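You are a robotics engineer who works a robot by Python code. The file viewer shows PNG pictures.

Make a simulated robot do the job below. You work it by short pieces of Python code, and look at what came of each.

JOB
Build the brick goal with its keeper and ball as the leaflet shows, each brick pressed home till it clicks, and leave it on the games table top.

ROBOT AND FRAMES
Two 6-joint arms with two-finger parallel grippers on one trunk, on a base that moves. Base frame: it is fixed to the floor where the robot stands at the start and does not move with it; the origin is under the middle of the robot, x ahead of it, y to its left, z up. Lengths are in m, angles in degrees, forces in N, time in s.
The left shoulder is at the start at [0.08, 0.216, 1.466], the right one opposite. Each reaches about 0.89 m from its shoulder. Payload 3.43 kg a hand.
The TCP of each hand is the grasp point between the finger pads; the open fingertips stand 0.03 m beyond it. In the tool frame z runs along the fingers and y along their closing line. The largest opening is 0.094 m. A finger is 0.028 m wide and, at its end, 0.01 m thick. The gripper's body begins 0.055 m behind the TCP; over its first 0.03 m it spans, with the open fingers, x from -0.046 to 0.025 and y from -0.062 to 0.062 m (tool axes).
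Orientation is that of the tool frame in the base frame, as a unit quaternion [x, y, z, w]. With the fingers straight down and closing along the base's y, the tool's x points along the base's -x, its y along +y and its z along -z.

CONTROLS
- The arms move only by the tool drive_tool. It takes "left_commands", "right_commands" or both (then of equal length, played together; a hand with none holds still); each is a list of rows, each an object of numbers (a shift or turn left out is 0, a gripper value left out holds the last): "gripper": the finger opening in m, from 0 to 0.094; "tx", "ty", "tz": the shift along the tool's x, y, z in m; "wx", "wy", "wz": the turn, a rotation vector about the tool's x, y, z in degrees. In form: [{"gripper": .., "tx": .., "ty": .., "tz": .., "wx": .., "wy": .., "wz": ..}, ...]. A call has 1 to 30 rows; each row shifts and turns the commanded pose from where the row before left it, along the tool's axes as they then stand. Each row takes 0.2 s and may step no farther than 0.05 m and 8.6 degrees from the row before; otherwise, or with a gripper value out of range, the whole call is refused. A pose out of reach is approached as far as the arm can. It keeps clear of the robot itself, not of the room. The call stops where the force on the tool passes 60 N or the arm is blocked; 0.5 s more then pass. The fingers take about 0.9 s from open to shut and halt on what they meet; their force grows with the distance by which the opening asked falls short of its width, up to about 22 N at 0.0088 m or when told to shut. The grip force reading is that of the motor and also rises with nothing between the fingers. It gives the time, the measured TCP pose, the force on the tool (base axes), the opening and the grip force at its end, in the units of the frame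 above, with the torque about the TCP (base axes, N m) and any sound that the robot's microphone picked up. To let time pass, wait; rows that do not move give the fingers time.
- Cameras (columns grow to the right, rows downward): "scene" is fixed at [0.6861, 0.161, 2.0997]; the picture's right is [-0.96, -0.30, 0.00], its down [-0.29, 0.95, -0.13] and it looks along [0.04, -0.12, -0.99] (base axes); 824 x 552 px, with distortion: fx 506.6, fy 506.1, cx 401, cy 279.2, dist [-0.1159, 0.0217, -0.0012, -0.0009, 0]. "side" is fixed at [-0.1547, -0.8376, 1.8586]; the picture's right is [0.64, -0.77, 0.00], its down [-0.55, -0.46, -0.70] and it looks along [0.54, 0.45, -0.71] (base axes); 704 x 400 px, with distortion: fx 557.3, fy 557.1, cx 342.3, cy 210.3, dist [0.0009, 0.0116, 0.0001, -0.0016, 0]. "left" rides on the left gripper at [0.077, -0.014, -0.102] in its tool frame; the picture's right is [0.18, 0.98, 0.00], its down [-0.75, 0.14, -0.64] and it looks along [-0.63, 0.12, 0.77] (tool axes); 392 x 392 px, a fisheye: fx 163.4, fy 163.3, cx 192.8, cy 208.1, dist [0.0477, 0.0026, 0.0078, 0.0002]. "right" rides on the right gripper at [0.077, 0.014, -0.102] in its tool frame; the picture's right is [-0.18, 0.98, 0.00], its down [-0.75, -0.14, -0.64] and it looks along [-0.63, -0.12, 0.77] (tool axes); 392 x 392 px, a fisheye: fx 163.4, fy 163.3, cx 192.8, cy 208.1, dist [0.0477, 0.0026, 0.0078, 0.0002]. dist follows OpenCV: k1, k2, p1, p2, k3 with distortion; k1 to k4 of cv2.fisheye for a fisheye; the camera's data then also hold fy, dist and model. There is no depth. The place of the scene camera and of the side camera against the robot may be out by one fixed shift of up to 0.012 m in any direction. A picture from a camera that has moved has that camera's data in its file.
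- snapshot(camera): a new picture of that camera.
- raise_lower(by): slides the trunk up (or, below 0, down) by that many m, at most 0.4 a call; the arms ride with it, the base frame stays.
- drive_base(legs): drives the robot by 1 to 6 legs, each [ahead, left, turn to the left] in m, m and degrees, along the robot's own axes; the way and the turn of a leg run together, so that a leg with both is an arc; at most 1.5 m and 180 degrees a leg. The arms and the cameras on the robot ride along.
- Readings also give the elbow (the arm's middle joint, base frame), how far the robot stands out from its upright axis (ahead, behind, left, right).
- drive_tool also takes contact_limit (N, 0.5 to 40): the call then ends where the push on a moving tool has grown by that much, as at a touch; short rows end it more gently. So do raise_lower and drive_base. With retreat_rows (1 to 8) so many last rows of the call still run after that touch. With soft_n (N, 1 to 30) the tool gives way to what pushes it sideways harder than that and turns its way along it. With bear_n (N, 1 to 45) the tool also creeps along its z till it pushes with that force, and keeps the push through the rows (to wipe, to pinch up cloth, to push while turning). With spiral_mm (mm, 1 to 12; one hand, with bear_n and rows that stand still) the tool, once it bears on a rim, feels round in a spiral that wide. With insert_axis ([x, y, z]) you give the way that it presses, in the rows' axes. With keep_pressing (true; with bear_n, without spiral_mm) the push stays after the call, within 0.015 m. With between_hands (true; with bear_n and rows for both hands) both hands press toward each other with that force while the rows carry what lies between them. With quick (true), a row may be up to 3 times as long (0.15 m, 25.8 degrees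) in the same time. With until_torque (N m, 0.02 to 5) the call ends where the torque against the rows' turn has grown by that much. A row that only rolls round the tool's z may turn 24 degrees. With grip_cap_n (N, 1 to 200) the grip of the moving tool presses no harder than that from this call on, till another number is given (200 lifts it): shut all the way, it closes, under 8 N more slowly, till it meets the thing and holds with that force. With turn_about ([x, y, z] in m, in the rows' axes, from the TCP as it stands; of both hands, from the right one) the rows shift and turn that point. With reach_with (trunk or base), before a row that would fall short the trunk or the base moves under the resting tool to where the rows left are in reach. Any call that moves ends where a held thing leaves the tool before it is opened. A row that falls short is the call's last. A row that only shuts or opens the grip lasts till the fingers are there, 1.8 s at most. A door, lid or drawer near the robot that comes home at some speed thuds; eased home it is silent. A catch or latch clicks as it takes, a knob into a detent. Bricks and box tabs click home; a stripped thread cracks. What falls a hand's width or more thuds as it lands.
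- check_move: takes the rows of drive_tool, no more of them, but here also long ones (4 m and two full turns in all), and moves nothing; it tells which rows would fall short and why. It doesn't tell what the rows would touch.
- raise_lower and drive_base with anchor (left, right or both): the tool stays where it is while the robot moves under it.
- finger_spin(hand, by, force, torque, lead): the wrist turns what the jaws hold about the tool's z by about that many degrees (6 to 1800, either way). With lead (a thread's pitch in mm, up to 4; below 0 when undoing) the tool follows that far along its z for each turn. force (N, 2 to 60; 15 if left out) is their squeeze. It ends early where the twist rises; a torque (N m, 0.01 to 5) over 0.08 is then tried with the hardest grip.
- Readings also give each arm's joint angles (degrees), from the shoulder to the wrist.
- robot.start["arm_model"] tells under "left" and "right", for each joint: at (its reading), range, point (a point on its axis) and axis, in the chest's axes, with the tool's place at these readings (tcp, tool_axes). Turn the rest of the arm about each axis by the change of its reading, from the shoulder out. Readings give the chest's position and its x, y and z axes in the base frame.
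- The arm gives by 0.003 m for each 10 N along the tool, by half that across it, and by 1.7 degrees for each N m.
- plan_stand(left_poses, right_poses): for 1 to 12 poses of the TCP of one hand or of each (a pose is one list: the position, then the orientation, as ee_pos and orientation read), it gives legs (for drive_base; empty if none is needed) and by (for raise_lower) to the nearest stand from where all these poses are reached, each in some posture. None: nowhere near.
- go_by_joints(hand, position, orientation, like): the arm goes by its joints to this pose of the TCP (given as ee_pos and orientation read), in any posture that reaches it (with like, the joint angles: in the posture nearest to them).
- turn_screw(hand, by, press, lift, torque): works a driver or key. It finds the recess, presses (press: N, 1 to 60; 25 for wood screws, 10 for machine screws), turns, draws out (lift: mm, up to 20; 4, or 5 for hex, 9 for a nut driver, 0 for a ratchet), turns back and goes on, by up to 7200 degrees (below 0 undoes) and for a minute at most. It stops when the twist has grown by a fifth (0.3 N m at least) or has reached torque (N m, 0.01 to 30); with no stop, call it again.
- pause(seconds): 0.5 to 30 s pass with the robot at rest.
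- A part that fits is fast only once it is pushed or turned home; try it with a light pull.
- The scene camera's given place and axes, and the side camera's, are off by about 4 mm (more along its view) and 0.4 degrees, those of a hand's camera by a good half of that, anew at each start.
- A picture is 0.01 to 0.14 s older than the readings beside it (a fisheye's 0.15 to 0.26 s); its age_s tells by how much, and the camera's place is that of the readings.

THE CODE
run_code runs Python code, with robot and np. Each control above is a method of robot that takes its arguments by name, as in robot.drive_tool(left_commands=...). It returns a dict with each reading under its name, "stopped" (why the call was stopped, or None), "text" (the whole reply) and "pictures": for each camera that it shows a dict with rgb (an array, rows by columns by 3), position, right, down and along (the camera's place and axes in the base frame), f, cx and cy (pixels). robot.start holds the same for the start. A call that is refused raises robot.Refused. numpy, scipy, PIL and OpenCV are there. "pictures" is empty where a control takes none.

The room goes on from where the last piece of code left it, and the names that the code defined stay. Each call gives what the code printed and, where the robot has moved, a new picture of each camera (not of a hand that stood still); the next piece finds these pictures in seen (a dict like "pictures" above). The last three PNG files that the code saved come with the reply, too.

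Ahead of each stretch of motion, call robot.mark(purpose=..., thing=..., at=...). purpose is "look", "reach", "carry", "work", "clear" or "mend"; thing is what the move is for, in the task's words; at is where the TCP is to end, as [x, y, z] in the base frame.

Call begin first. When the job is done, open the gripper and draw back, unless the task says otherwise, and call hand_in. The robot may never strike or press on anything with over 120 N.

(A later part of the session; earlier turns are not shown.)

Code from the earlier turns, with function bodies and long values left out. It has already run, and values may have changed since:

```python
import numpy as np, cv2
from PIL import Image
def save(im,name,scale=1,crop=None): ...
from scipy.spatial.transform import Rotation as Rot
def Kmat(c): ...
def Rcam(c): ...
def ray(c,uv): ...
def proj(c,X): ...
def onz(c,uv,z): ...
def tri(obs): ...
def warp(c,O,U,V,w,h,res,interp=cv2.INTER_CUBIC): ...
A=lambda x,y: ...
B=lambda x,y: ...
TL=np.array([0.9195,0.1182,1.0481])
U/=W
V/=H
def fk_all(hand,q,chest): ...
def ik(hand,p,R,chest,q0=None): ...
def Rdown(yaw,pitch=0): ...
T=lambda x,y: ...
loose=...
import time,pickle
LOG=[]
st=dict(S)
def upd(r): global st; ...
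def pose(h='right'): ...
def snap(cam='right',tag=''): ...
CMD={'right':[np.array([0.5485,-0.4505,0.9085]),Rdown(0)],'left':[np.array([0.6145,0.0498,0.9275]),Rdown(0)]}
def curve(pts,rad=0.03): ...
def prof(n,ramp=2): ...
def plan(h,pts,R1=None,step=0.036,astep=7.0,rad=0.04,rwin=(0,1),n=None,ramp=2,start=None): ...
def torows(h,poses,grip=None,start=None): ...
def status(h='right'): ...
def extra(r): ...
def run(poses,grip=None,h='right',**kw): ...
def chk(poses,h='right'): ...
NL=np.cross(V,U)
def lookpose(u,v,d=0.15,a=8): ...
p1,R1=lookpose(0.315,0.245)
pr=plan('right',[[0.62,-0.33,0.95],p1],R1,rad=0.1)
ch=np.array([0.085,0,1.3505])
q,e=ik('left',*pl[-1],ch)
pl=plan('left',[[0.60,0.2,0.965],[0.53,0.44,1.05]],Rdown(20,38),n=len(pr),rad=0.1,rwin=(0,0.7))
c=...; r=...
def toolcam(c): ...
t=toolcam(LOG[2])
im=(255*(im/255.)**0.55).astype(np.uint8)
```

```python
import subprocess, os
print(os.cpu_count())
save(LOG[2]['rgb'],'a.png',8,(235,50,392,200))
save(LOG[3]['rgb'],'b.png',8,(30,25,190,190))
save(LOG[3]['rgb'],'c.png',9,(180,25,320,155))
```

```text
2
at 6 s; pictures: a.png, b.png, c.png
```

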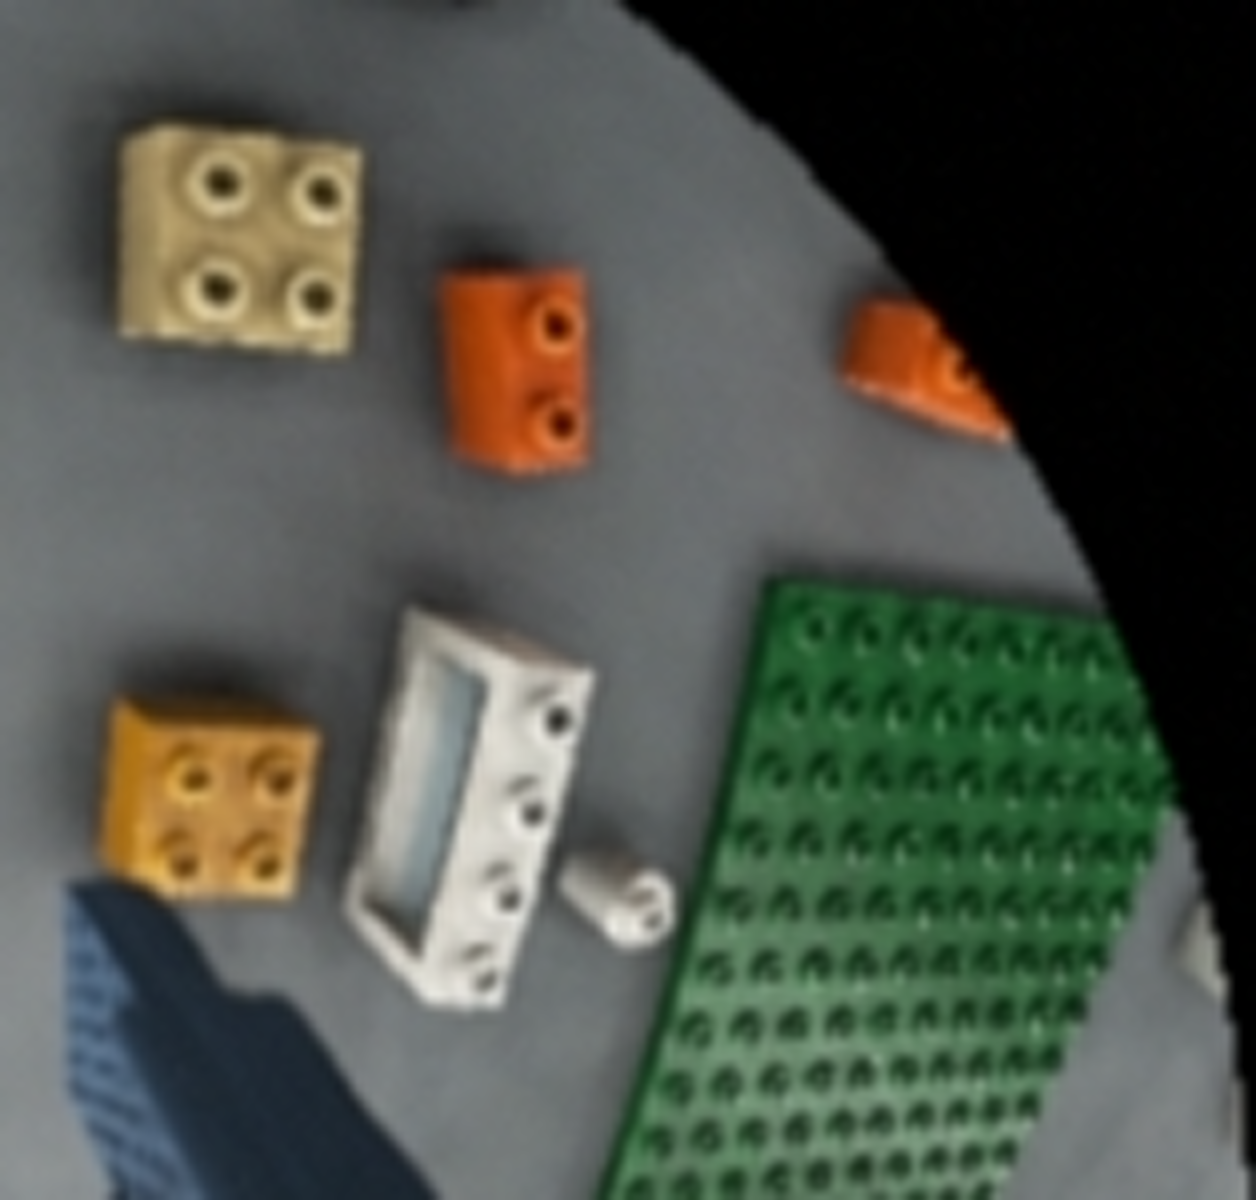

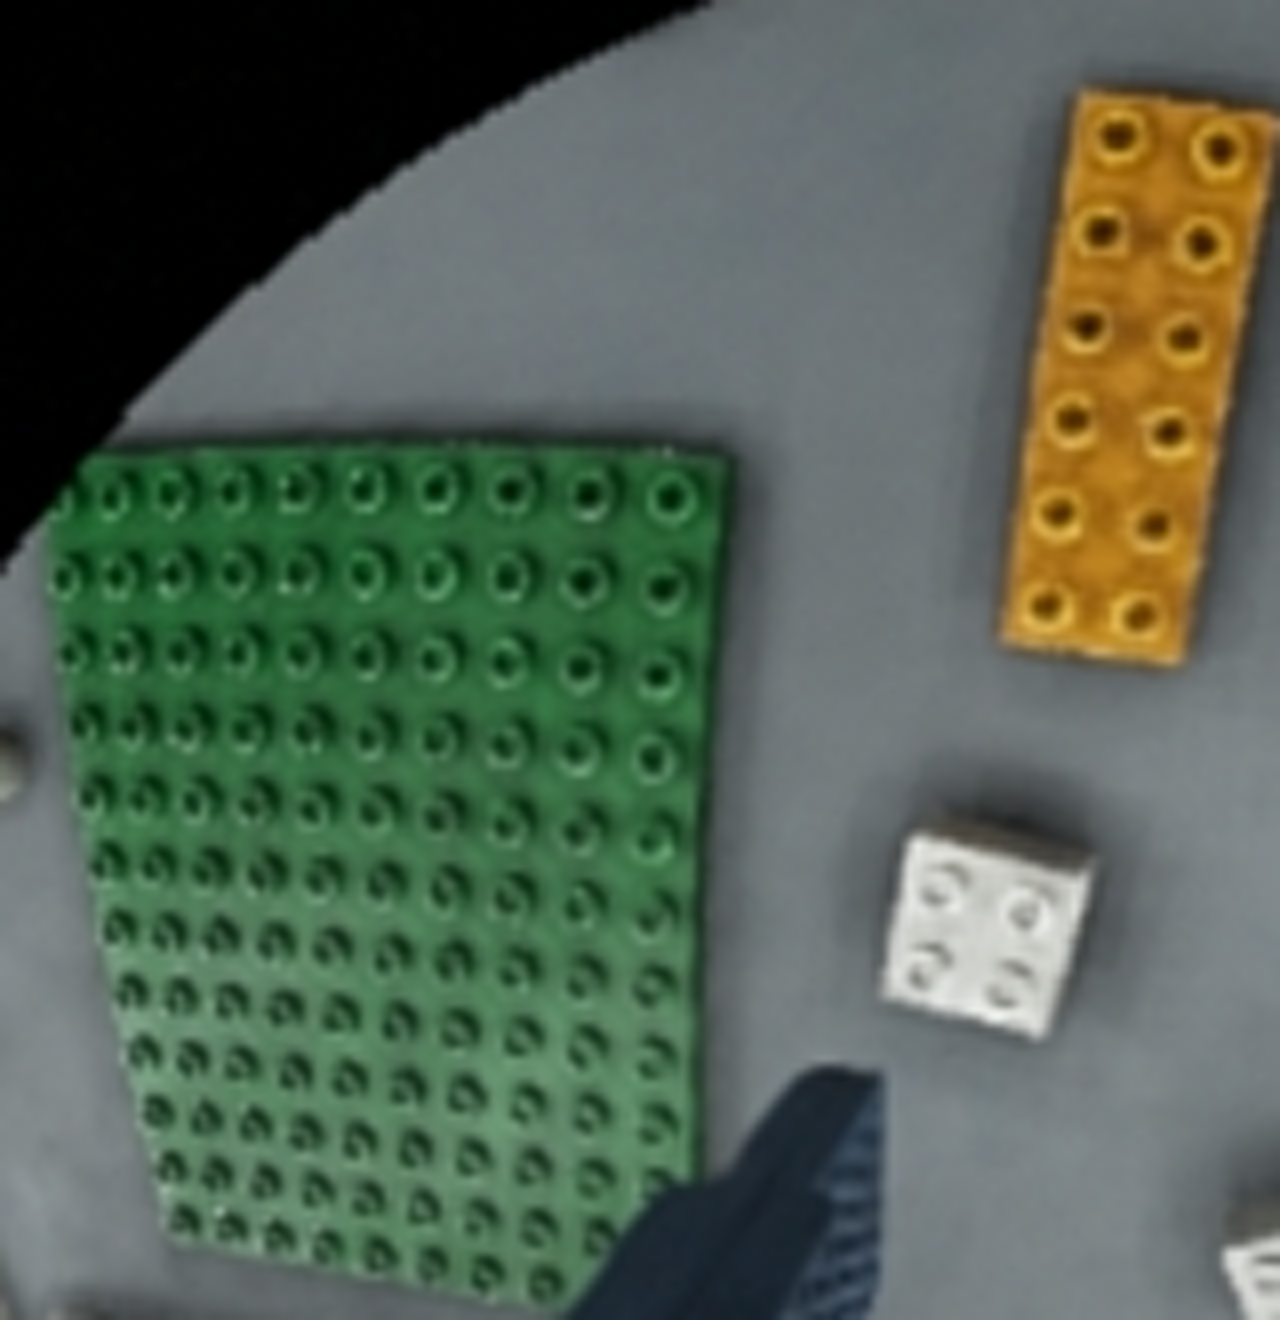

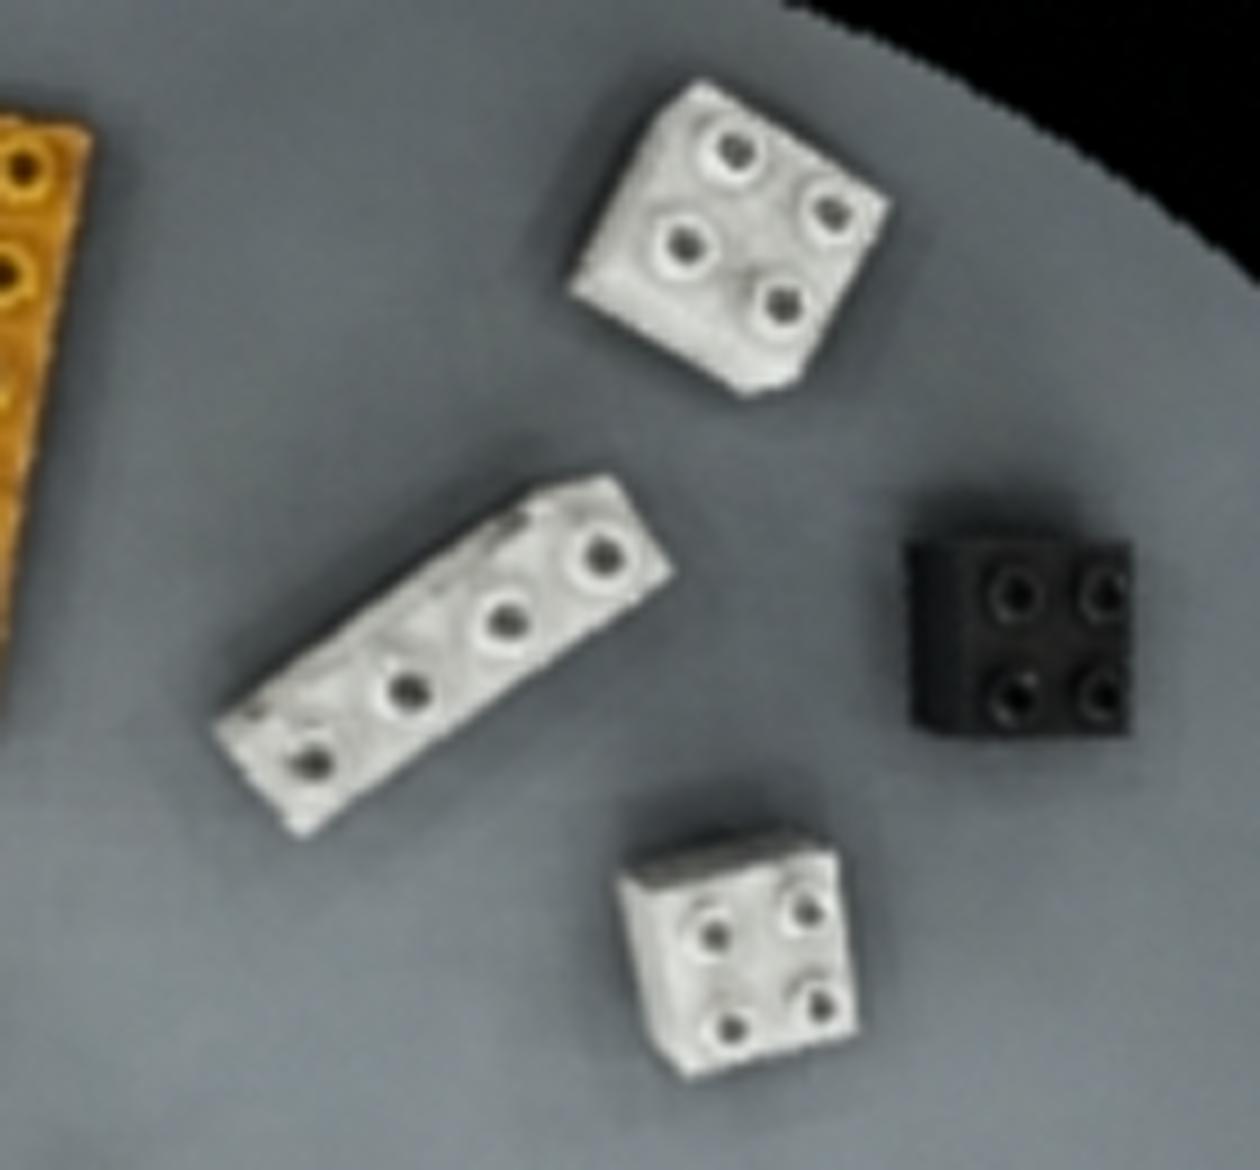

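```python
src=r'''
import numpy as np, cv2
from scipy.spatial.transform import Rotation as Rot
DIM=dict(pitch=0.016,gap=0.0002,rs=0.0047,ri=0.0028,hs=0.0045,hd=0.0045,sig=0.6)
def Rz(d): return Rot.from_euler('z',d,degrees=True).as_matrix()
def part(nx,ny,h,p,yaw=0,kind='brick',R=None):
    return dict(nx=nx,ny=ny,h=h,p=np.array(p,float),R=Rz(yaw) if R is None else R,kind=kind)
def yawof(R): return np.degrees(np.arctan2(R[1,0],R[0,0]))
def half(P): return P['nx']*DIM['pitch']/2-DIM['gap']/2,P['ny']*DIM['pitch']/2-DIM['gap']/2
def boxhit(o,d,lo,hi):
    with np.errstate(divide='ignore',invalid='ignore'):
        inv=1/d; a=(lo-o)*inv; b=(hi-o)*inv
    mn=np.minimum(a,b); mx=np.maximum(a,b)
    t=np.maximum(np.maximum(mn[:,0],mn[:,1]),mn[:,2]); t1=np.minimum(np.minimum(mx[:,0],mx[:,1]),mx[:,2])
    return np.where((t<t1)&(t>0),t,np.inf),mn
def cyl(ox,oy,d,r):
    a=d[:,0]**2+d[:,1]**2+1e-14; b=ox*d[:,0]+oy*d[:,1]; cc=ox*ox+oy*oy-r*r; D=b*b-a*cc
    s=np.sqrt(np.maximum(D,0)); return (-b-s)/a,(-b+s)/a,D>0
NF=26
def hitpart(P,O,D):
    o=P['R'].T@(O-P['p']); d=D@P['R']; hx,hy=half(P); h=P['h']; pt=DIM['pitch']; hs=DIM['hs']; rs=DIM['rs']
    tb,_=boxhit(o,d,np.array([-hx,-hy,0]),np.array([hx,hy,h+hs]))
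    I=np.nonzero(np.isfinite(tb))[0]; d=d[I]; n=len(I)
    lab=np.zeros(n,int); a1=np.zeros(n); a2=np.zeros(n); a3=np.zeros(n)
    if P['kind']=='round':
        t0,t1,ok=cyl(o[0],o[1],d,hx); zt=(h-o[2])/d[:,2]; zb=(0-o[2])/d[:,2]
        t=np.maximum(t0,zt); t=np.where(ok&(t<np.minimum(t1,zb)),t,np.inf); ax=np.where(zt>=t0,2,0)
    else:
        t,mn=boxhit(o,d,np.array([-hx,-hy,0]),np.array([hx,hy,h])); ax=mn.argmax(1)
    X=o+d*np.where(np.isfinite(t),t,0)[:,None]
    def near(X):
        cx=(np.clip(np.round(X[:,0]/pt+(P['nx']-1)/2),0,P['nx']-1)-(P['nx']-1)/2)*pt
        cy=(np.clip(np.round(X[:,1]/pt+(P['ny']-1)/2),0,P['ny']-1)-(P['ny']-1)/2)*pt
        return cx,cy
    m=ax==2; lab[m]=0
    if P['kind']!='tile':
        cx,cy=near(X); r=np.hypot(X[:,0]-cx,X[:,1]-cy)+1e-9; e=np.exp(-np.maximum(r-rs,0)/0.002)
        a1[m]=e[m]; a2[m]=(e*(X[:,0]-cx)/r)[m]; a3[m]=(e*(X[:,1]-cy)/r)[m]
    m=ax==0; lab[m]=4; a1[m]=X[m,2]/h; a2[m]=X[m,1]/hy
    if P['kind']=='round': a3[m]=X[m,0]/hx
    m=ax==1; lab[m]=8; a1[m]=X[m,2]/h; a2[m]=X[m,0]/hx
    if P['kind']=='window':
        w=m&(abs(X[:,0])<hx-0.004)&(X[:,2]>0.005)&(X[:,2]<h-0.006); lab[w]=22
    if P['kind']!='tile':
        tm=(h+hs/2-o[2])/d[:,2]; cx,cy=near(o+d*tm[:,None]); ox=o[0]-cx; oy=o[1]-cy
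        t0,t1,ok=cyl(ox,oy,d,rs); zt=(h+hs-o[2])/d[:,2]; zb=(h-o[2])/d[:,2]
        ts=np.maximum(t0,zt); ok&=(ts<np.minimum(t1,zb))&(ts<t)
        x=ox+d[:,0]*ts; y=oy+d[:,1]*ts
        side=ok&(t0>zt); top=ok&~side; hole=top&(x*x+y*y<DIM['ri']**2)
        t=np.where(ok,ts,t); a1[ok]=0;a2[ok]=0;a3[ok]=0
        lab[side]=12; a1[side]=x[side]/rs; a2[side]=y[side]/rs
        lab[top]=15
        _,ti,_=cyl(ox,oy,d,DIM['ri']); dep=np.clip(-(ti-zt)*d[:,2]/DIM['hd'],0,1)
        lab[hole]=18; a1[hole]=dep[hole]
    k=np.isfinite(t)
    return I[k],t[k],lab[k],a1[k],a2[k],a3[k]
def corners(P,m=0):
    hx,hy=half(P); 
    g=np.array([[x,y,z] for x in np.linspace(-hx-m,hx+m,5) for y in np.linspace(-hy-m,hy+m,5) for z in(0,P['h']+DIM['hs'])])
    return g@P['R'].T+P['p']
def handboxes(gap,m=0.0):
    B=[]
    for s in(-1,1):
        for th,z0,z1 in((0.010,0.0,0.030),(0.015,-0.06,0.002)):
            y=sorted([s*(gap/2-m),s*(gap/2+th+m)])
            B.append((np.array([-0.014-m,y[0],z0]),np.array([0.014+m,y[1],z1+m])))
    B.append((np.array([-0.046,-0.066,-0.095]),np.array([0.025+m,0.066,-0.053+m])))
    return B
'''
open('vis.py','w').write(src); exec(src)
def grid_rays(c,roi,ss):
    x0,y0,x1,y1=roi
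    off=(np.arange(ss)+.5)/ss-.5; sh=(np.arange(ss)+.5)/ss/ss-.5/ss
    ox=(off[None,:]+sh[:,None]).ravel(); oy=(off[:,None]-sh[None,:]).ravel()
    X,Y=np.meshgrid(np.arange(x0,x1),np.arange(y0,y1))
    uv=np.stack([X.ravel()[:,None]+ox,Y.ravel()[:,None]+oy],-1).reshape(-1,2)
    return ray(c,uv),X,Y
def fit(c,parts,occ=(),dof='xyw',it=8,ss=3,margin=0.004,ground=True,pivot=None,axes=None,poly=0,prior=None,blur0=1.5,show=None,maskfn=None,verbose=False,bgpoly=1):
    parts=[dict(p) for p in parts]; O=c['position']; Himg,Wimg=c['rgb'].shape[:2]
    uv=proj(c,np.vstack([corners(p,margin) for p in parts]))
    roi=[max(0,int(uv[:,0].min())-5),max(0,int(uv[:,1].min())-5),min(Wimg,int(uv[:,0].max())+6),min(Himg,int(uv[:,1].max())+6)]
    D,GX,GY=grid_rays(c,roi,ss); Hh,Ww=GX.shape; npx=Hh*Ww; pix=np.repeat(np.arange(npx),ss*ss)
    img=c['rgb'][roi[1]:roi[3],roi[0]:roi[2]].astype(np.float32)
    tocc=np.full(len(D),np.inf)
    for P_ in occ:
        I,t=hitpart(P_,O,D)[:2]; tocc[I]=np.minimum(tocc[I],t)
    if 'tcp' in c:
        o=c['R'].T@(O-c['tcp']); d=D@c['R']
        for lo,hi in handboxes(c.get('gapv',c['gap']),0.0003): tocc=np.minimum(tocc,boxhit(o,d,lo,hi)[0])
    valid0=np.ones((Hh,Ww),bool)
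    if c['model']=='fisheye': valid0&=np.hypot(GX-c['cx'],GY-c['cy'])<193
    if maskfn is not None: valid0&=maskfn(GX,GY)
    piv=np.array(parts[0]['p'] if pivot is None else pivot,float); axes=np.eye(3) if axes is None else axes
    di=['xyzuvw'.index(k) for k in dof]; tot=np.zeros(6); Rtot=np.eye(3); piv0=piv.copy()
    un=(GX-GX.mean())/Ww*2; vn=(GY-GY.mean())/Hh*2
    for k in range(it):
        tb=np.full(len(D),np.inf); L=np.full(len(D),-1); A=np.zeros((3,len(D)))
        for j,P_ in enumerate(parts):
            I,t,lab,a1,a2,a3=hitpart(P_,O,D); m=t<tb[I]; I=I[m]
            tb[I]=t[m]; L[I]=lab[m]+j*NF; A[0,I]=a1[m];A[1,I]=a2[m];A[2,I]=a3[m]
        K=NF*len(parts)+8; fg=L>=0; bg=~fg; B0=NF*len(parts)
        F=np.bincount(pix[fg]*K+L[fg],minlength=npx*K).astype(np.float32)
        for j in range(3): F+=np.bincount(pix[fg]*K+L[fg]+j+1,A[j,fg],minlength=npx*K)
        F+=np.bincount(pix[bg]*K+B0,minlength=npx*K)
        if ground:
            P_=parts[0]; o=P_['R'].T@(O-P_['p']); d=D[bg]@P_['R']; X=o+d*(-o[2]/d[:,2])[:,None]; hx,hy=half(P_)
            ex=np.sign(X[:,0])*np.maximum(abs(X[:,0])-hx,0); ey=np.sign(X[:,1])*np.maximum(abs(X[:,1])-hy,0); dd=np.hypot(ex,ey)+1e-9
            e=np.exp(-dd/max(0.004,min(0.008,P_['h']*.4)))
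            for j,v in enumerate([e,e*ex/dd,e*ey/dd]): F+=np.bincount(pix[bg]*K+B0+1+j,v,minlength=npx*K)
        F=F.reshape(Hh,Ww,K)/(ss*ss)
        use=np.nonzero(np.abs(F).sum((0,1))>0.5)[0]; F=np.ascontiguousarray(F[...,use])
        ex_=blur0*max(0,1-k/max(1,it*0.5)); sg=np.hypot(DIM['sig'],ex_)
        F=np.concatenate([cv2.GaussianBlur(np.ascontiguousarray(F[...,i:i+64]),(0,0),sg).reshape(Hh,Ww,-1) for i in range(0,F.shape[2],64)],2)
        Y=cv2.GaussianBlur(img,(0,0),ex_) if ex_>0.05 else img
        mods=[un,vn]; Fs=[F]
        bgF=F[...,use==B0]
        for md in (mods if bgpoly==1 else mods+[un*un,un*vn,vn*vn]): Fs.append(bgF*md[...,None])
        if poly:
            sel=F[...,np.isin(use,[0,1,4,8,12,13,14,15,18,19])]
            for md in (mods if poly==1 else mods+[un*un,un*vn,vn*vn,vn**3]): Fs.append(sel*md[...,None])
        F=np.concatenate(Fs,2).astype(np.float32)
        occl=((tocc<tb)&np.isfinite(tocc)).reshape(Hh,Ww,-1).any(2)
        fgp=fg.reshape(Hh,Ww,-1).any(2)
        dil=int(round(3+ex_)); 
        valid=valid0&~(cv2.dilate(occl.astype(np.uint8),cv2.getStructuringElement(cv2.MORPH_ELLIPSE,(3,3) if ex_<.5 else (5,5)))>0)&(cv2.dilate(fgp.astype(np.uint8),cv2.getStructuringElement(cv2.MORPH_ELLIPSE,(2*dil+1,)*2))>0)
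        Fv=F[valid].astype(np.float64); Yv=Y[valid].astype(np.float64); w=np.ones(len(Fv))
        for _ in range(2):
            G=(Fv*w[:,None]).T@Fv+0.02*np.eye(Fv.shape[1]); C=np.linalg.solve(G,(Fv*w[:,None]).T@Yv)
            r=Yv-Fv@C; rn=np.sqrt((r*r).mean(1)); s=max(3.,2.5*np.median(rn)); w=1/(1+(rn/s/1.5)**2)
        G=(Fv*w[:,None]).T@Fv+0.02*np.eye(Fv.shape[1])
        M=(F@C).astype(np.float32)
        gx=np.gradient(M,axis=1)[valid]; gy=np.gradient(M,axis=0)[valid]
        tp=np.minimum(tb,9).reshape(Hh,Ww,-1).min(2).astype(np.float32); t3=cv2.erode(tp,np.ones((3,3))); t9=cv2.erode(tp,np.ones((11,11))); tp=np.where(t3<8,t3,t9)
        Dm=D.reshape(Hh,Ww,-1,3).mean(2); X=O+Dm[valid]*tp[valid][:,None]; u0=proj(c,X); J=[]
        for i in di:
            dX=axes[:,i]*1e-4 if i<3 else np.cross(axes[:,i-3],X-piv)*np.radians(0.1)
            du=(proj(c,X+dX)-u0)*10
            J.append(-(gx*du[:,:1]+gy*du[:,1:]))
        if not J: break
        J=np.stack(J,-1); Jf=J.reshape(len(J),-1); Jf=Jf-Fv@np.linalg.solve(G,(Fv*w[:,None]).T@Jf); J=Jf.reshape(J.shape)
        Hs=np.einsum('n,nci,ncj->ij',w,J,J); g=np.einsum('n,nci,nc->i',w,J,r)
        s2=(w*rn**2).sum()/w.sum()*12
        if prior is not None:
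            pr_=np.array([s2/prior.get(kk,1e3)**2 for kk in dof]); Hs=Hs+np.diag(pr_); g=g-pr_*tot[di]
        x=np.zeros(6); x[di]=np.linalg.solve(Hs+1e-6*np.eye(len(di)),g)*0.85
        x=x/max(1,np.abs(x[:3]).max()/3,np.abs(x[3:]).max()/5); tot+=x
        dR=Rot.from_rotvec(axes@x[3:],degrees=True).as_matrix(); dp=axes@x[:3]/1000
        for P_ in parts: P_['p']=piv+dp+dR@(P_['p']-piv); P_['R']=dR@P_['R']
        piv=piv+dp; Rtot=dR@Rtot
        if verbose: print(k,x.round(2),rn.mean().round(2))
    info=dict(rms=float(np.sqrt((rn**2).mean())),mean=float(rn.mean()),tot=tot,n=int(valid.sum()),dR=Rtot,dp=piv-piv0,piv=piv0)
    if di: info['sd']=np.sqrt(np.diag(np.linalg.inv(Hs+1e-6*np.eye(len(di))))*s2); info['last']=x
    Mv=np.where(valid[...,None],M,img*0.3); 
    info['vis']=np.clip(np.hstack([img,Mv,np.where(valid[...,None],128+3*(img-M),0)]),0,255).astype(np.uint8)
    return parts,info
def rep(n,p,i): print(n,'p',(p['p']*1000).round(2),'yaw',round(yawof(p['R']),2),'tilt',np.degrees(p['R'][:2,2]).round(2),'res',round(i['mean'],2),'sd',i.get('sd',np.zeros(0)).round(2),'last',np.abs(i.get('last',0)).max().round(2))
def sheet(ims,name,W=1300):
    o=[cv2.resize(i,(W,int(i.shape[0]*W/i.shape[1])),interpolation=cv2.INTER_CUBIC) for i in ims]
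    Image.fromarray(np.vstack(o)).save(name)
cl=LOG[3]; cr=LOG[2]
ZT=0.783
t0=time.time()
pl0=part(12,10,0.0064,[0.63,-0.149,ZT],-2.3)
(pp,),i=fit(cl,[pl0],dof='xyzw',poly=2,it=14,ss=2,blur0=4,verbose=True); rep('plate',pp,i); print(time.time()-t0)
sheet([i['vis']],'a.png',1500)
```

```text
0 [-0.67  0.71  3.    0.    0.   -0.58] 3.12
1 [-1.38  1.19  2.7   0.    0.   -0.87] 3.24
2 [-0.68  0.21  0.07  0.    0.   -0.43] 3.55
3 [-1.08 -0.83 -2.14  0.    0.    0.13] 3.95
4 [-0.37 -1.4  -3.    0.    0.    0.42] 4.39
5 [-0.21 -1.05 -1.54  0.    0.    0.29] 4.61
6 [-0.42 -1.22 -1.48  0.    0.    0.03] 6.53
7 [-0.16 -0.85 -1.33  0.    0.    0.  ] 7.46
8 [-0.06 -0.28 -0.33  0.    0.   -0.01] 6.6
9 [-0.01 -0.1  -0.12  0.    0.    0.01] 6.49
10 [-0.01 -0.02 -0.01  0.    0.   -0.  ] 6.5
11 [-0.01  0.02  0.03  0.    0.   -0.  ] 6.5
12 [ 0.   -0.01 -0.02  0.    0.    0.  ] 6.49
13 [-0.    0.01  0.01  0.    0.   -0.  ] 6.49
plate p [ 624.94 -152.62  778.83] yaw -3.33 tilt [0. 0.] res 6.49 sd [0.05 0.11 0.14 0.03] last 0.01
1.932197093963623
at 6 s; pictures: a.png
```

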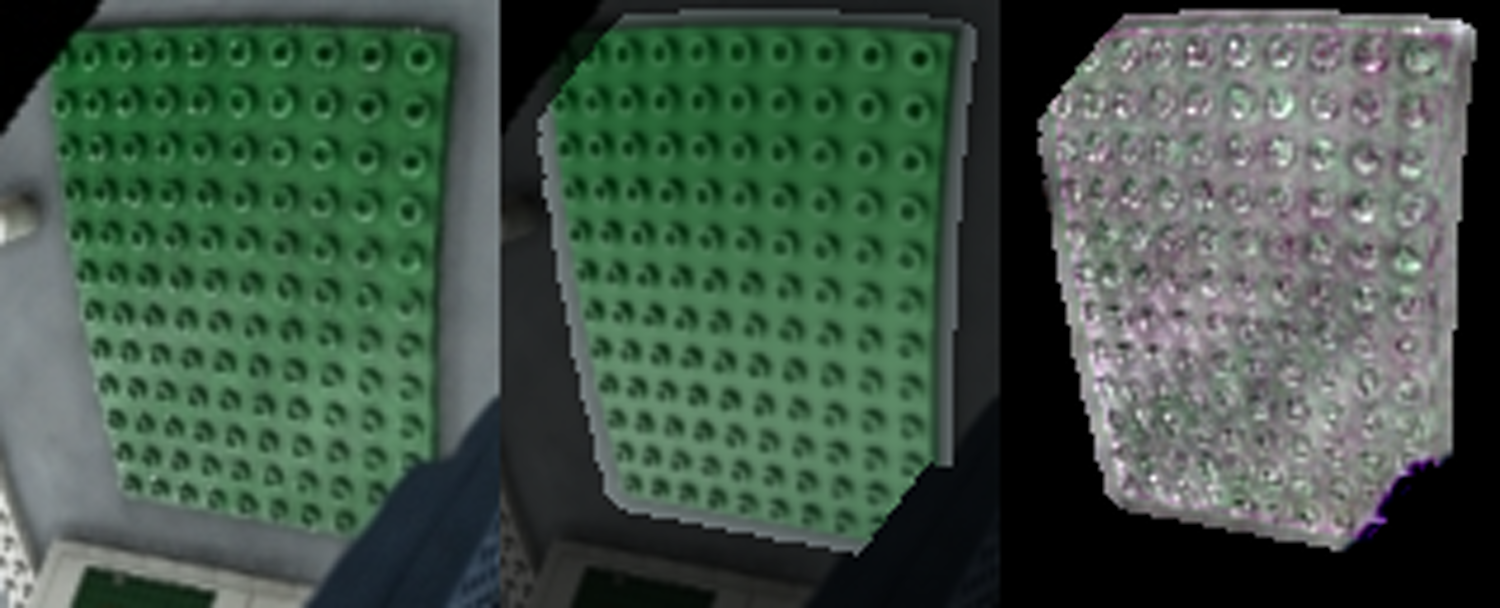

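```python
ZT=0.780
spec=dict(w1=(2,2,.0192),w2=(2,2,.0192),w3=(2,2,.0192),w4=(2,2,.0192),w5=(2,2,.0192),w6=(2,2,.0192),k1=(2,2,.0192),k2=(2,2,.0192),org=(2,2,.0192),tan=(2,2,.0192),
 winL=(4,1,.0384),winR=(4,1,.0384),g1=(2,1,.0192),g2=(2,1,.0192),tile=(2,2,.0064),ball=(1,1,.0192),bar=(12,2,.0064),arms=(6,2,.0064),k3=(2,2,.0192))
y0=dict(w1=25,w2=-5,w3=30,w4=-10,w5=20,w6=-35,k1=18,k2=-10,org=-3,tan=-3,winL=-40,winR=-4,g1=82,g2=5,tile=30,ball=0,bar=-3,arms=0,k3=43)
loose['k3']=(0.879,-0.361)
kind=lambda k:'window' if k.startswith('win') else 'tile' if k=='tile' else 'round' if k=='ball' else 'brick'
OBJ={k:part(*spec[k],[loose[k][0]-0.004,loose[k][1]-0.002,ZT],y0[k],kind(k)) for k in spec}
vis=[]
for k in ['arms','w2','w3','w4','k1','winL','w1']:
    (p,),i=fit(cl,[OBJ[k]],dof='xyw',it=14,blur0=3); (p,),i=fit(cl,[p],dof='xyzw',it=6,blur0=0); rep(k,p,i); OBJ[k]=p; vis.append(i['vis'])
sheet(vis[1:],'a.png',700)
vis=[]
for k in ['tan','org','g2','winR','ball']:
    (p,),i=fit(cr,[OBJ[k]],dof='xyw' if k!='ball' else 'xy',it=14,blur0=3); (p,),i=fit(cr,[p],dof='xyzw' if k!='ball' else 'xy',it=6,blur0=0); rep(k,p,i); OBJ[k]=p; vis.append(i['vis'])
sheet(vis,'b.png',700)
tests=[(cl,'arms'),(cl,'w2'),(cl,'w3'),(cl,'winL'),(cr,'tan'),(cr,'org'),(cr,'g2'),(cr,'winR')]
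def score():
    return np.mean([fit(c_,[OBJ[k]],dof='xyzw',it=4,blur0=0)[1]['rms'] for c_,k in tests])
for key,vals in [('sig',[.45,.6,.75,.9]),('hs',[.003,.0036,.0045,.0055]),('rs',[.0042,.0047,.0052]),('ri',[.002,.0024,.0028,.0032]),('gap',[-.0004,0,.0004,.0008])]:
    sc_=[]
    for v in vals: DIM[key]=v; sc_.append(score())
    DIM[key]=vals[int(np.argmin(sc_))]; print(key,vals,np.round(sc_,3))
```

```text
arms p [515.65   1.73 778.26] yaw -0.18 tilt [0. 0.] res 9.19 sd [0.08 0.08 0.49 0.1 ] last 0.01
w2 p [615.23 -11.25 779.39] yaw -7.69 tilt [0. 0.] res 7.01 sd [0.34 0.23 0.99 0.28] last 0.06
w3 p [567.11 146.01 777.96] yaw 30.34 tilt [0. 0.] res 7.24 sd [0.14 0.5  0.99 0.29] last 0.22
w4 p [460.93 109.22 779.61] yaw -11.81 tilt [0. 0.] res 7.69 sd [0.24 0.23 0.66 0.22] last 0.03
k1 p [499.98 177.78 774.89] yaw 22.88 tilt [0. 0.] res 3.88 sd [0.19 0.7  1.07 0.33] last 0.04
winL p [534.69  79.25 779.7 ] yaw -39.59 tilt [0. 0.] res 7.7 sd [0.05 0.1  0.42 0.1 ] last 0.06
w1 p [679.72  63.89 781.28] yaw 27.54 tilt [0. 0.] res 6.15 sd [0.75 0.15 1.2  0.37] last 0.14
tan p [ 467.01 -346.5   783.  ] yaw -6.43 tilt [0. 0.] res 7.86 sd [0.06 0.34 0.74 0.23] last 0.0
org p [ 562.71 -353.57  780.51] yaw -7.1 tilt [0. 0.] res 7.44 sd [0.57 0.55 1.33 0.4 ] last 0.1
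g2 p [ 487.27 -294.34  780.3 ] yaw 5.42 tilt [0. 0.] res 5.74 sd [0.15 1.06 1.55 0.53] last 0.05
winR p [ 564.95 -305.99  780.11] yaw -8.65 tilt [0. 0.] res 10.23 sd [0.32 0.41 0.64 0.21] last 0.02
ball p [ 590.75 -257.98  780.  ] yaw 0.0 tilt [0. 0.] res 9.3 sd [0.19 0.22] last 0.03
sig [0.45, 0.6, 0.75, 0.9] [10.509 10.044 10.175 10.671]
hs [0.003, 0.0036, 0.0045, 0.0055] [10.279 10.152 10.044 10.217]
rs [0.0042, 0.0047, 0.0052] [10.106 10.044 10.357]
ri [0.002, 0.0024, 0.0028, 0.0032] [10.494 10.099 10.044 10.299]
gap [-0.0004, 0, 0.0004, 0.0008] [10.125 10.024 10.084 10.291]
at 6 s; pictures: a.png, b.png
```

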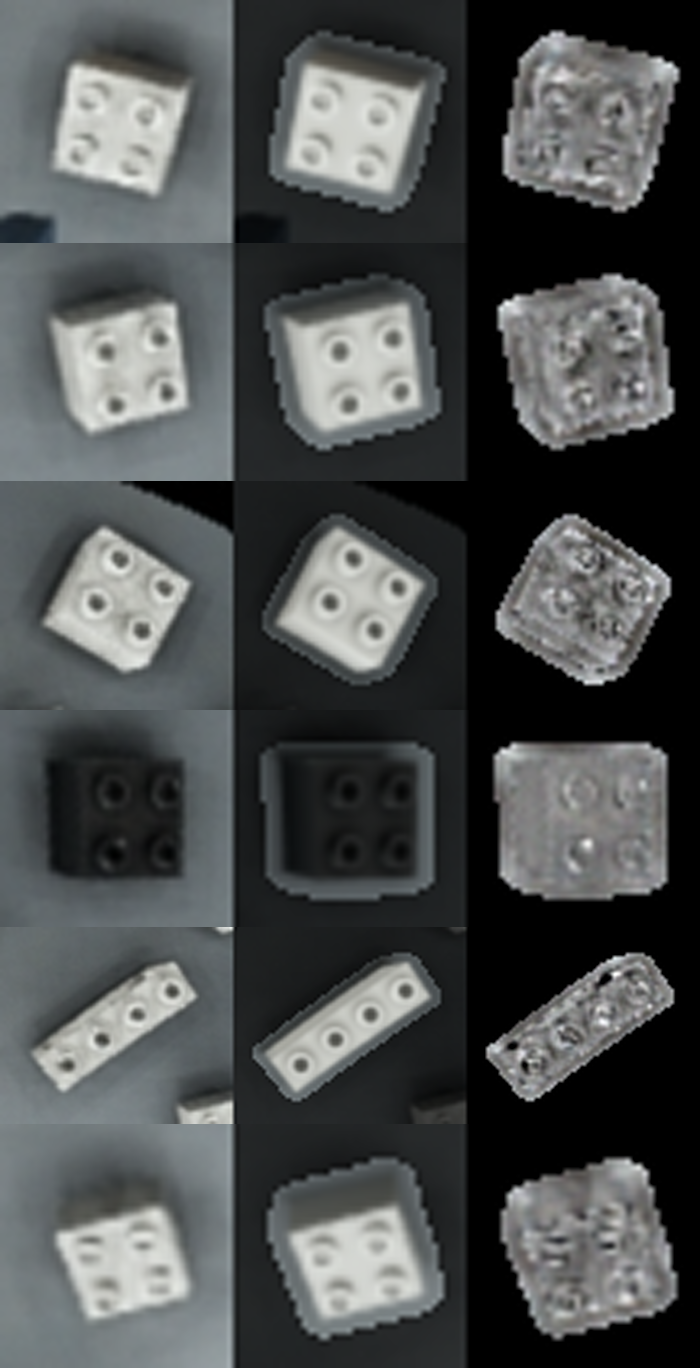

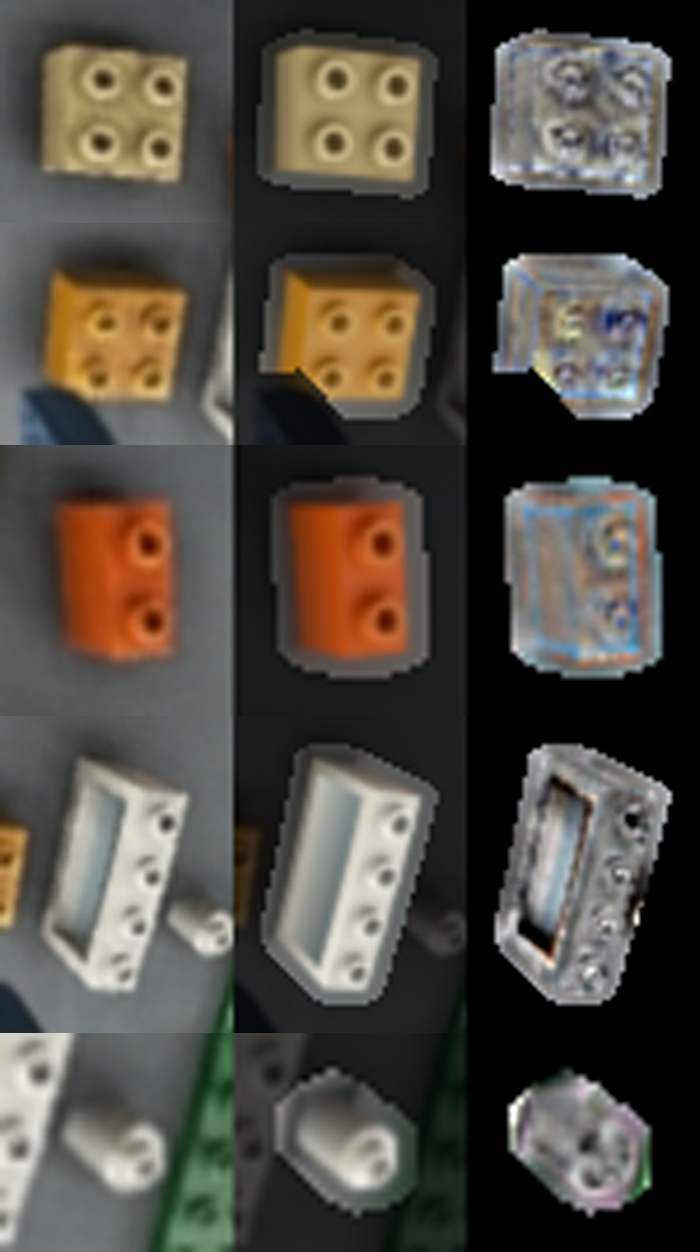

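```python
DIM.update(hs=.0044,rs=.0046,ri=.00265,gap=.0001,sig=.65)
import inspect
Rs=Rot.from_matrix([l['R'].T@Rcam(l) for l in LOG if l['cam']=='right']).mean().as_matrix()
EXT=dict(p=np.array([0.077,0.015,-0.102]),R=Rs)
def mkcam(c,p=None,R=None):
    t=dict(c); p=c['tcp'] if p is None else p; R=c['R'] if R is None else R
    t['tcp']=np.array(p,float);t['R']=R; t['position']=p+R@EXT['p']; Rc=R@EXT['R']
    t['right'],t['down'],t['along']=Rc.T
    return t
def drawlines(c,lines,crop,scale,gamma=1,img=None):
    x0,y0,x1,y1=crop
    im=cv2.resize(c['rgb'][y0:y1,x0:x1],None,fx=scale,fy=scale,interpolation=cv2.INTER_CUBIC)
    im=(255*(im/255.)**gamma).astype(np.uint8)
    for L,col in lines:
        uv=(proj(c,L)-[x0,y0]+.5)*scale-.5
        cv2.polylines(im,[np.round(uv*8).astype(np.int32)],False,col,1,cv2.LINE_AA,3)
    return im
def boxlines(lo,hi,R=np.eye(3),p=np.zeros(3),col=(255,0,0)):
    out=[]
    for a in range(3):
        b,c_=[i for i in range(3) if i!=a]
        for u in(lo[b],hi[b]):
            for v in(lo[c_],hi[c_]):
                L=np.zeros((12,3)); L[:,a]=np.linspace(lo[a],hi[a],12); L[:,b]=u; L[:,c_]=v; out.append((L@R.T+p,col))
    return out
def partlines(P_,col=(255,0,0),studs=True):
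    hx,hy=half(P_); out=boxlines([-hx,-hy,0],[hx,hy,P_['h']],P_['R'],P_['p'],col)
    if studs and P_['kind']!='tile':
        a=np.linspace(0,2*np.pi,24)
        for i in range(P_['nx']):
            for j in range(P_['ny']):
                L=np.c_[(i-(P_['nx']-1)/2)*.016+DIM['rs']*np.cos(a),(j-(P_['ny']-1)/2)*.016+DIM['rs']*np.sin(a),np.full(24,P_['h']+DIM['hs'])]
                out.append((L@P_['R'].T+P_['p'],col))
    return out
t=mkcam(LOG[-1],np.zeros(3),np.eye(3))
L=sum([boxlines(lo,hi) for lo,hi in handboxes(0.0941)[:4]],[])
Image.fromarray(np.hstack([drawlines(t,L,(85,150,160,255),9,.6),drawlines(t,L,(230,145,305,250),9,.6)])).save('a.png')
t=mkcam(LOG[2],np.zeros(3),np.eye(3))
Image.fromarray(np.hstack([drawlines(t,[],(85,150,160,255),9,.6),drawlines(t,[],(230,145,305,250),9,.6)])).save('b.png')
```

```text
at 6 s; pictures: a.png, b.png
```

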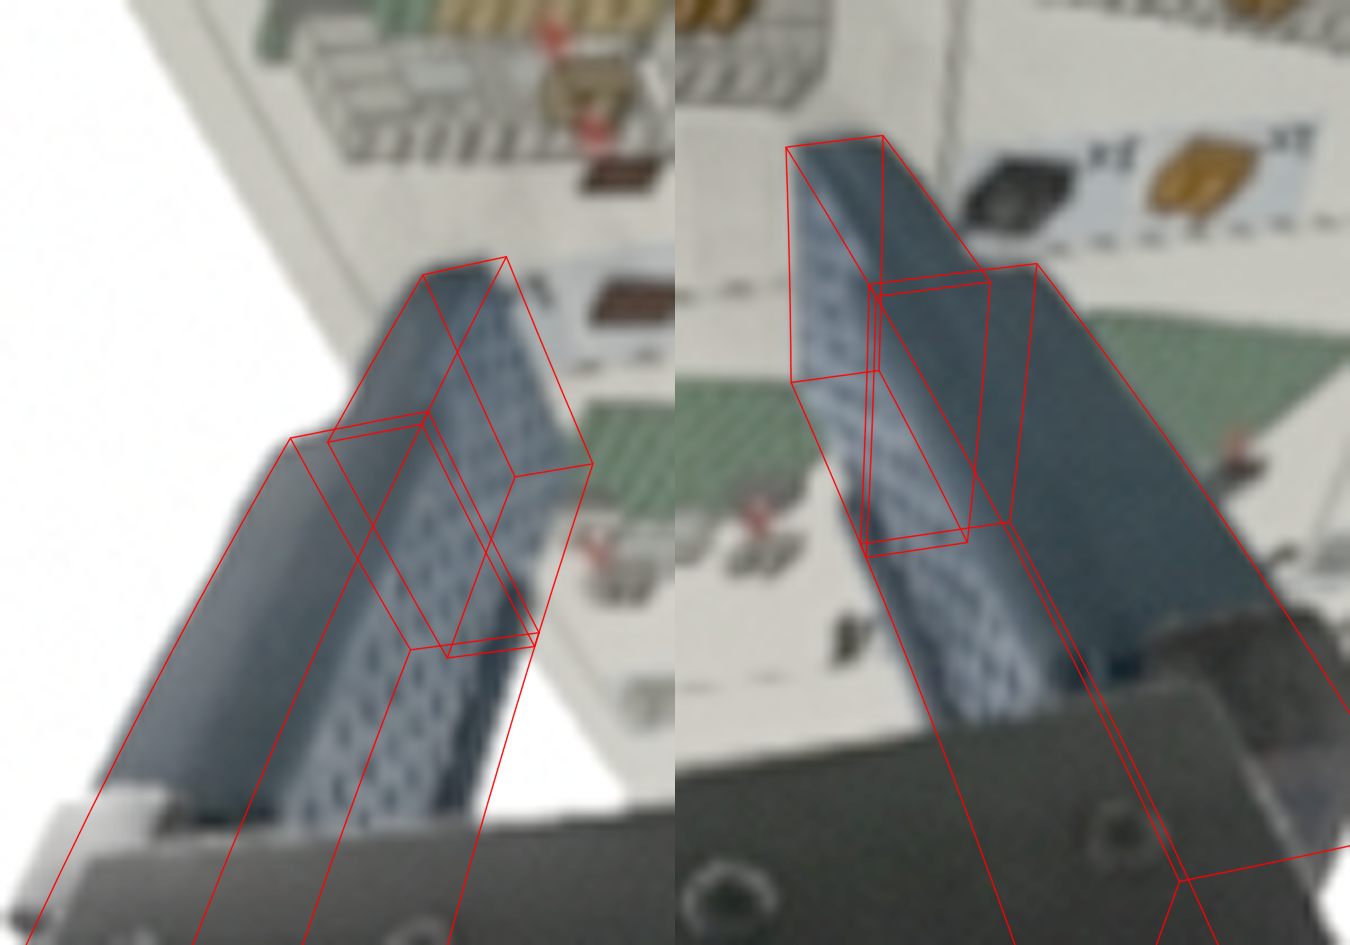

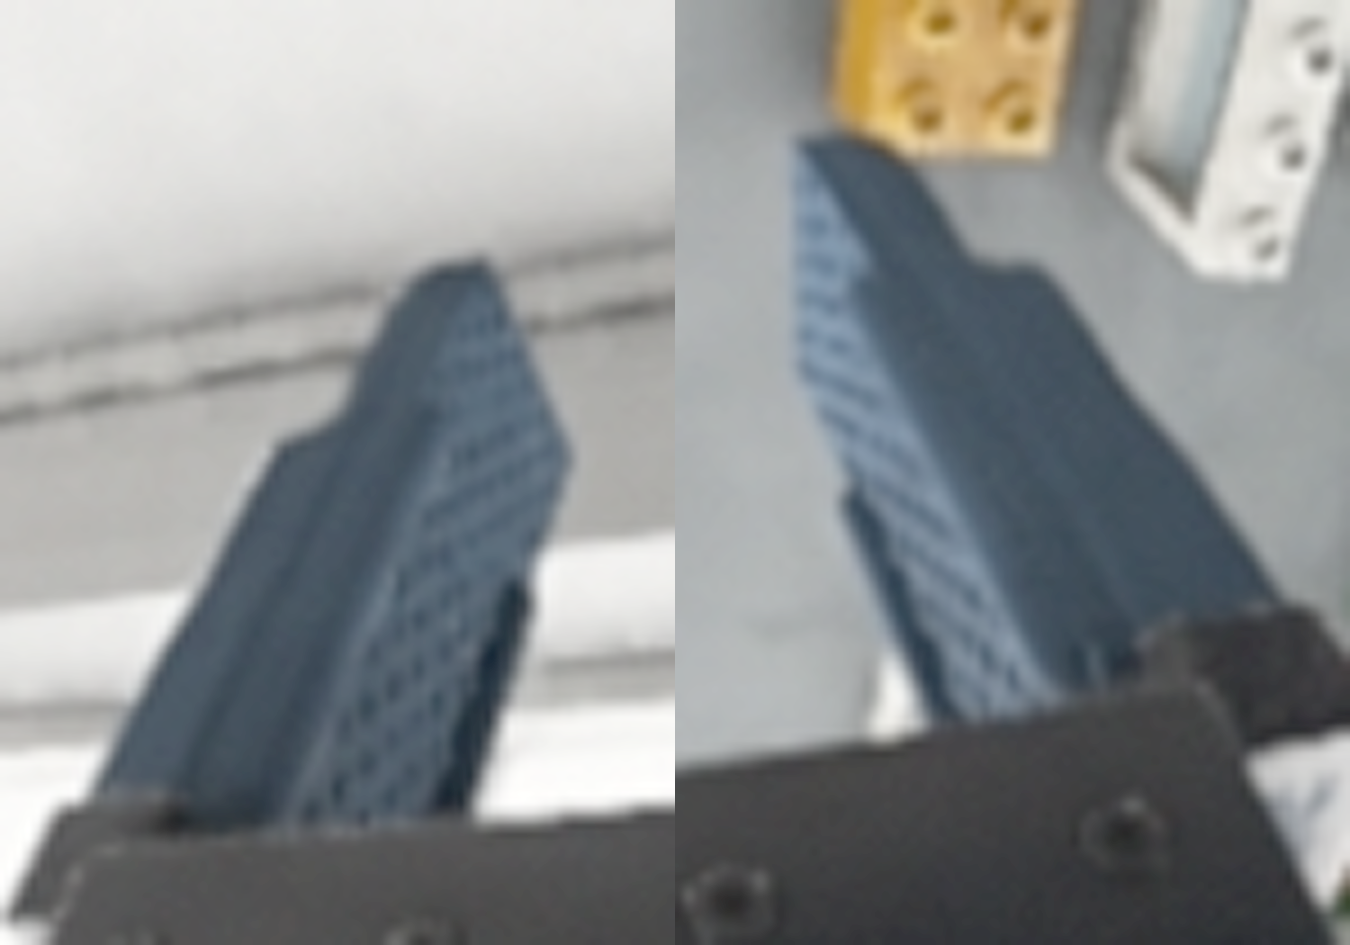

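```python
_fit=fit
YM=np.array([[.299,.587,.114],[.5*.5,-.419*.5,-.081*.5],[-.169*.5,-.331*.5,.5*.5]]); YI=np.linalg.inv(YM)
def fit(c,parts,**kw):
    t=dict(c); t['rgb']=(c['rgb'].astype(np.float32)@YM.T+[0,128,128]).astype(np.float32)
    ps,i=_fit(t,parts,**kw)
    v=i['vis'].astype(float); w=v.shape[1]//3
    dark=(v[:,w:2*w,1]<60)[...,None]
    a=(v[:,:w]-[0,128,128])@YI.T; b=np.where(dark,a*.3,(v[:,w:2*w]-[0,128,128])@YI.T); d=np.repeat(v[:,2*w:,:1],3,2)
    i['vis']=np.clip(np.hstack([255*(np.clip(a,0,255)/255)**.7,255*(np.clip(b,0,255)/255)**.7,d]),0,255).astype(np.uint8)
    return ps,i
sc_=[]
for v in [.5,.58,.65,.72]: DIM['sig']=v; sc_.append(np.mean([fit(c_,[OBJ[k]],dof='xyzw',it=4,blur0=0)[1]['rms'] for c_,k in tests[4:]]))
print(sc_); DIM['sig']=[.5,.58,.65,.72][int(np.argmin(sc_))]
ERR=[]
def look(tag=''):
    c=snap('right',tag); t=mkcam(c,*CMD['right']); LOG[-1]['cmd']=[CMD['right'][0].copy(),CMD['right'][1].copy()]
    pc=c['position']-CMD['right'][1]@EXT['p']
    ERR.append(np.r_[((c['tcp']+pc)/2-CMD['right'][0])*1000,Rot.from_matrix(Rcam(c)@(CMD['right'][1]@EXT['R']).T).as_rotvec(degrees=True)/2+Rot.from_matrix(c['R']@CMD['right'][1].T).as_rotvec(degrees=True)/2])
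    print('pose err',ERR[-1].round(2))
    return t
o=OBJ['winR']; o['p'][2]=ZT
pg=o['p']+[0,0,0.0428+0.012+0.03]; Rg=Rdown(yawof(o['R']))
ps=plan('right',[[0.64,-0.27,0.915],pg+[0,0,0.02],pg],Rg,rad=0.05,rwin=(0,0.92))
chk(ps)
for p,R in ps: print(p,ik('right',p,R,ch)[0].round())
```

```text
[np.float64(5.707318353799098), np.float64(5.570214617854862), np.float64(5.519726888823445), np.float64(5.535521349542709)]
13 rows: every row is in reach
[ 0.7714 -0.2087  0.944 ] [ -2.  10.   0.  91.  -8. -35.   8.]
[ 0.755  -0.2163  0.9403] [ -1.   9.   0.  95.  -5. -43.   6.]
[ 0.7345 -0.2259  0.9358] [  0.   8.   0.  99.  -3. -52.   4.]
[ 0.714  -0.2355  0.9313] [  1.   8.   0. 102.  -2. -62.   3.]
[ 0.6935 -0.245   0.9268] [  3.   8.   0. 104.  -1. -71.   2.]
[ 0.673  -0.2546  0.9222] [  4.   8.   0. 106.   0. -79.   1.]
[ 0.6527 -0.2641  0.9169] [  6.   9.   0. 106.   1. -87.   0.]
[ 0.6326 -0.2736  0.9108] [  7.   9.   0. 106.   1. -94.  -0.]
[ 0.6127 -0.2831  0.9039] [   9.   10.    0.  105.    1. -101.   -1.]
[ 0.5932 -0.2925  0.8959] [  10.   10.    0.  104.    1. -106.   -2.]
[ 0.5746 -0.3014  0.8857] [  12.   11.    0.  101.    0. -111.   -3.]
[ 0.565  -0.306   0.8717] [  13.   10.    0.  100.    0. -110.   -4.]
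[ 0.565  -0.306   0.8648] [  13.   10.    0.   99.    0. -109.   -4.]
at 6 s; pictures: scene, side
```

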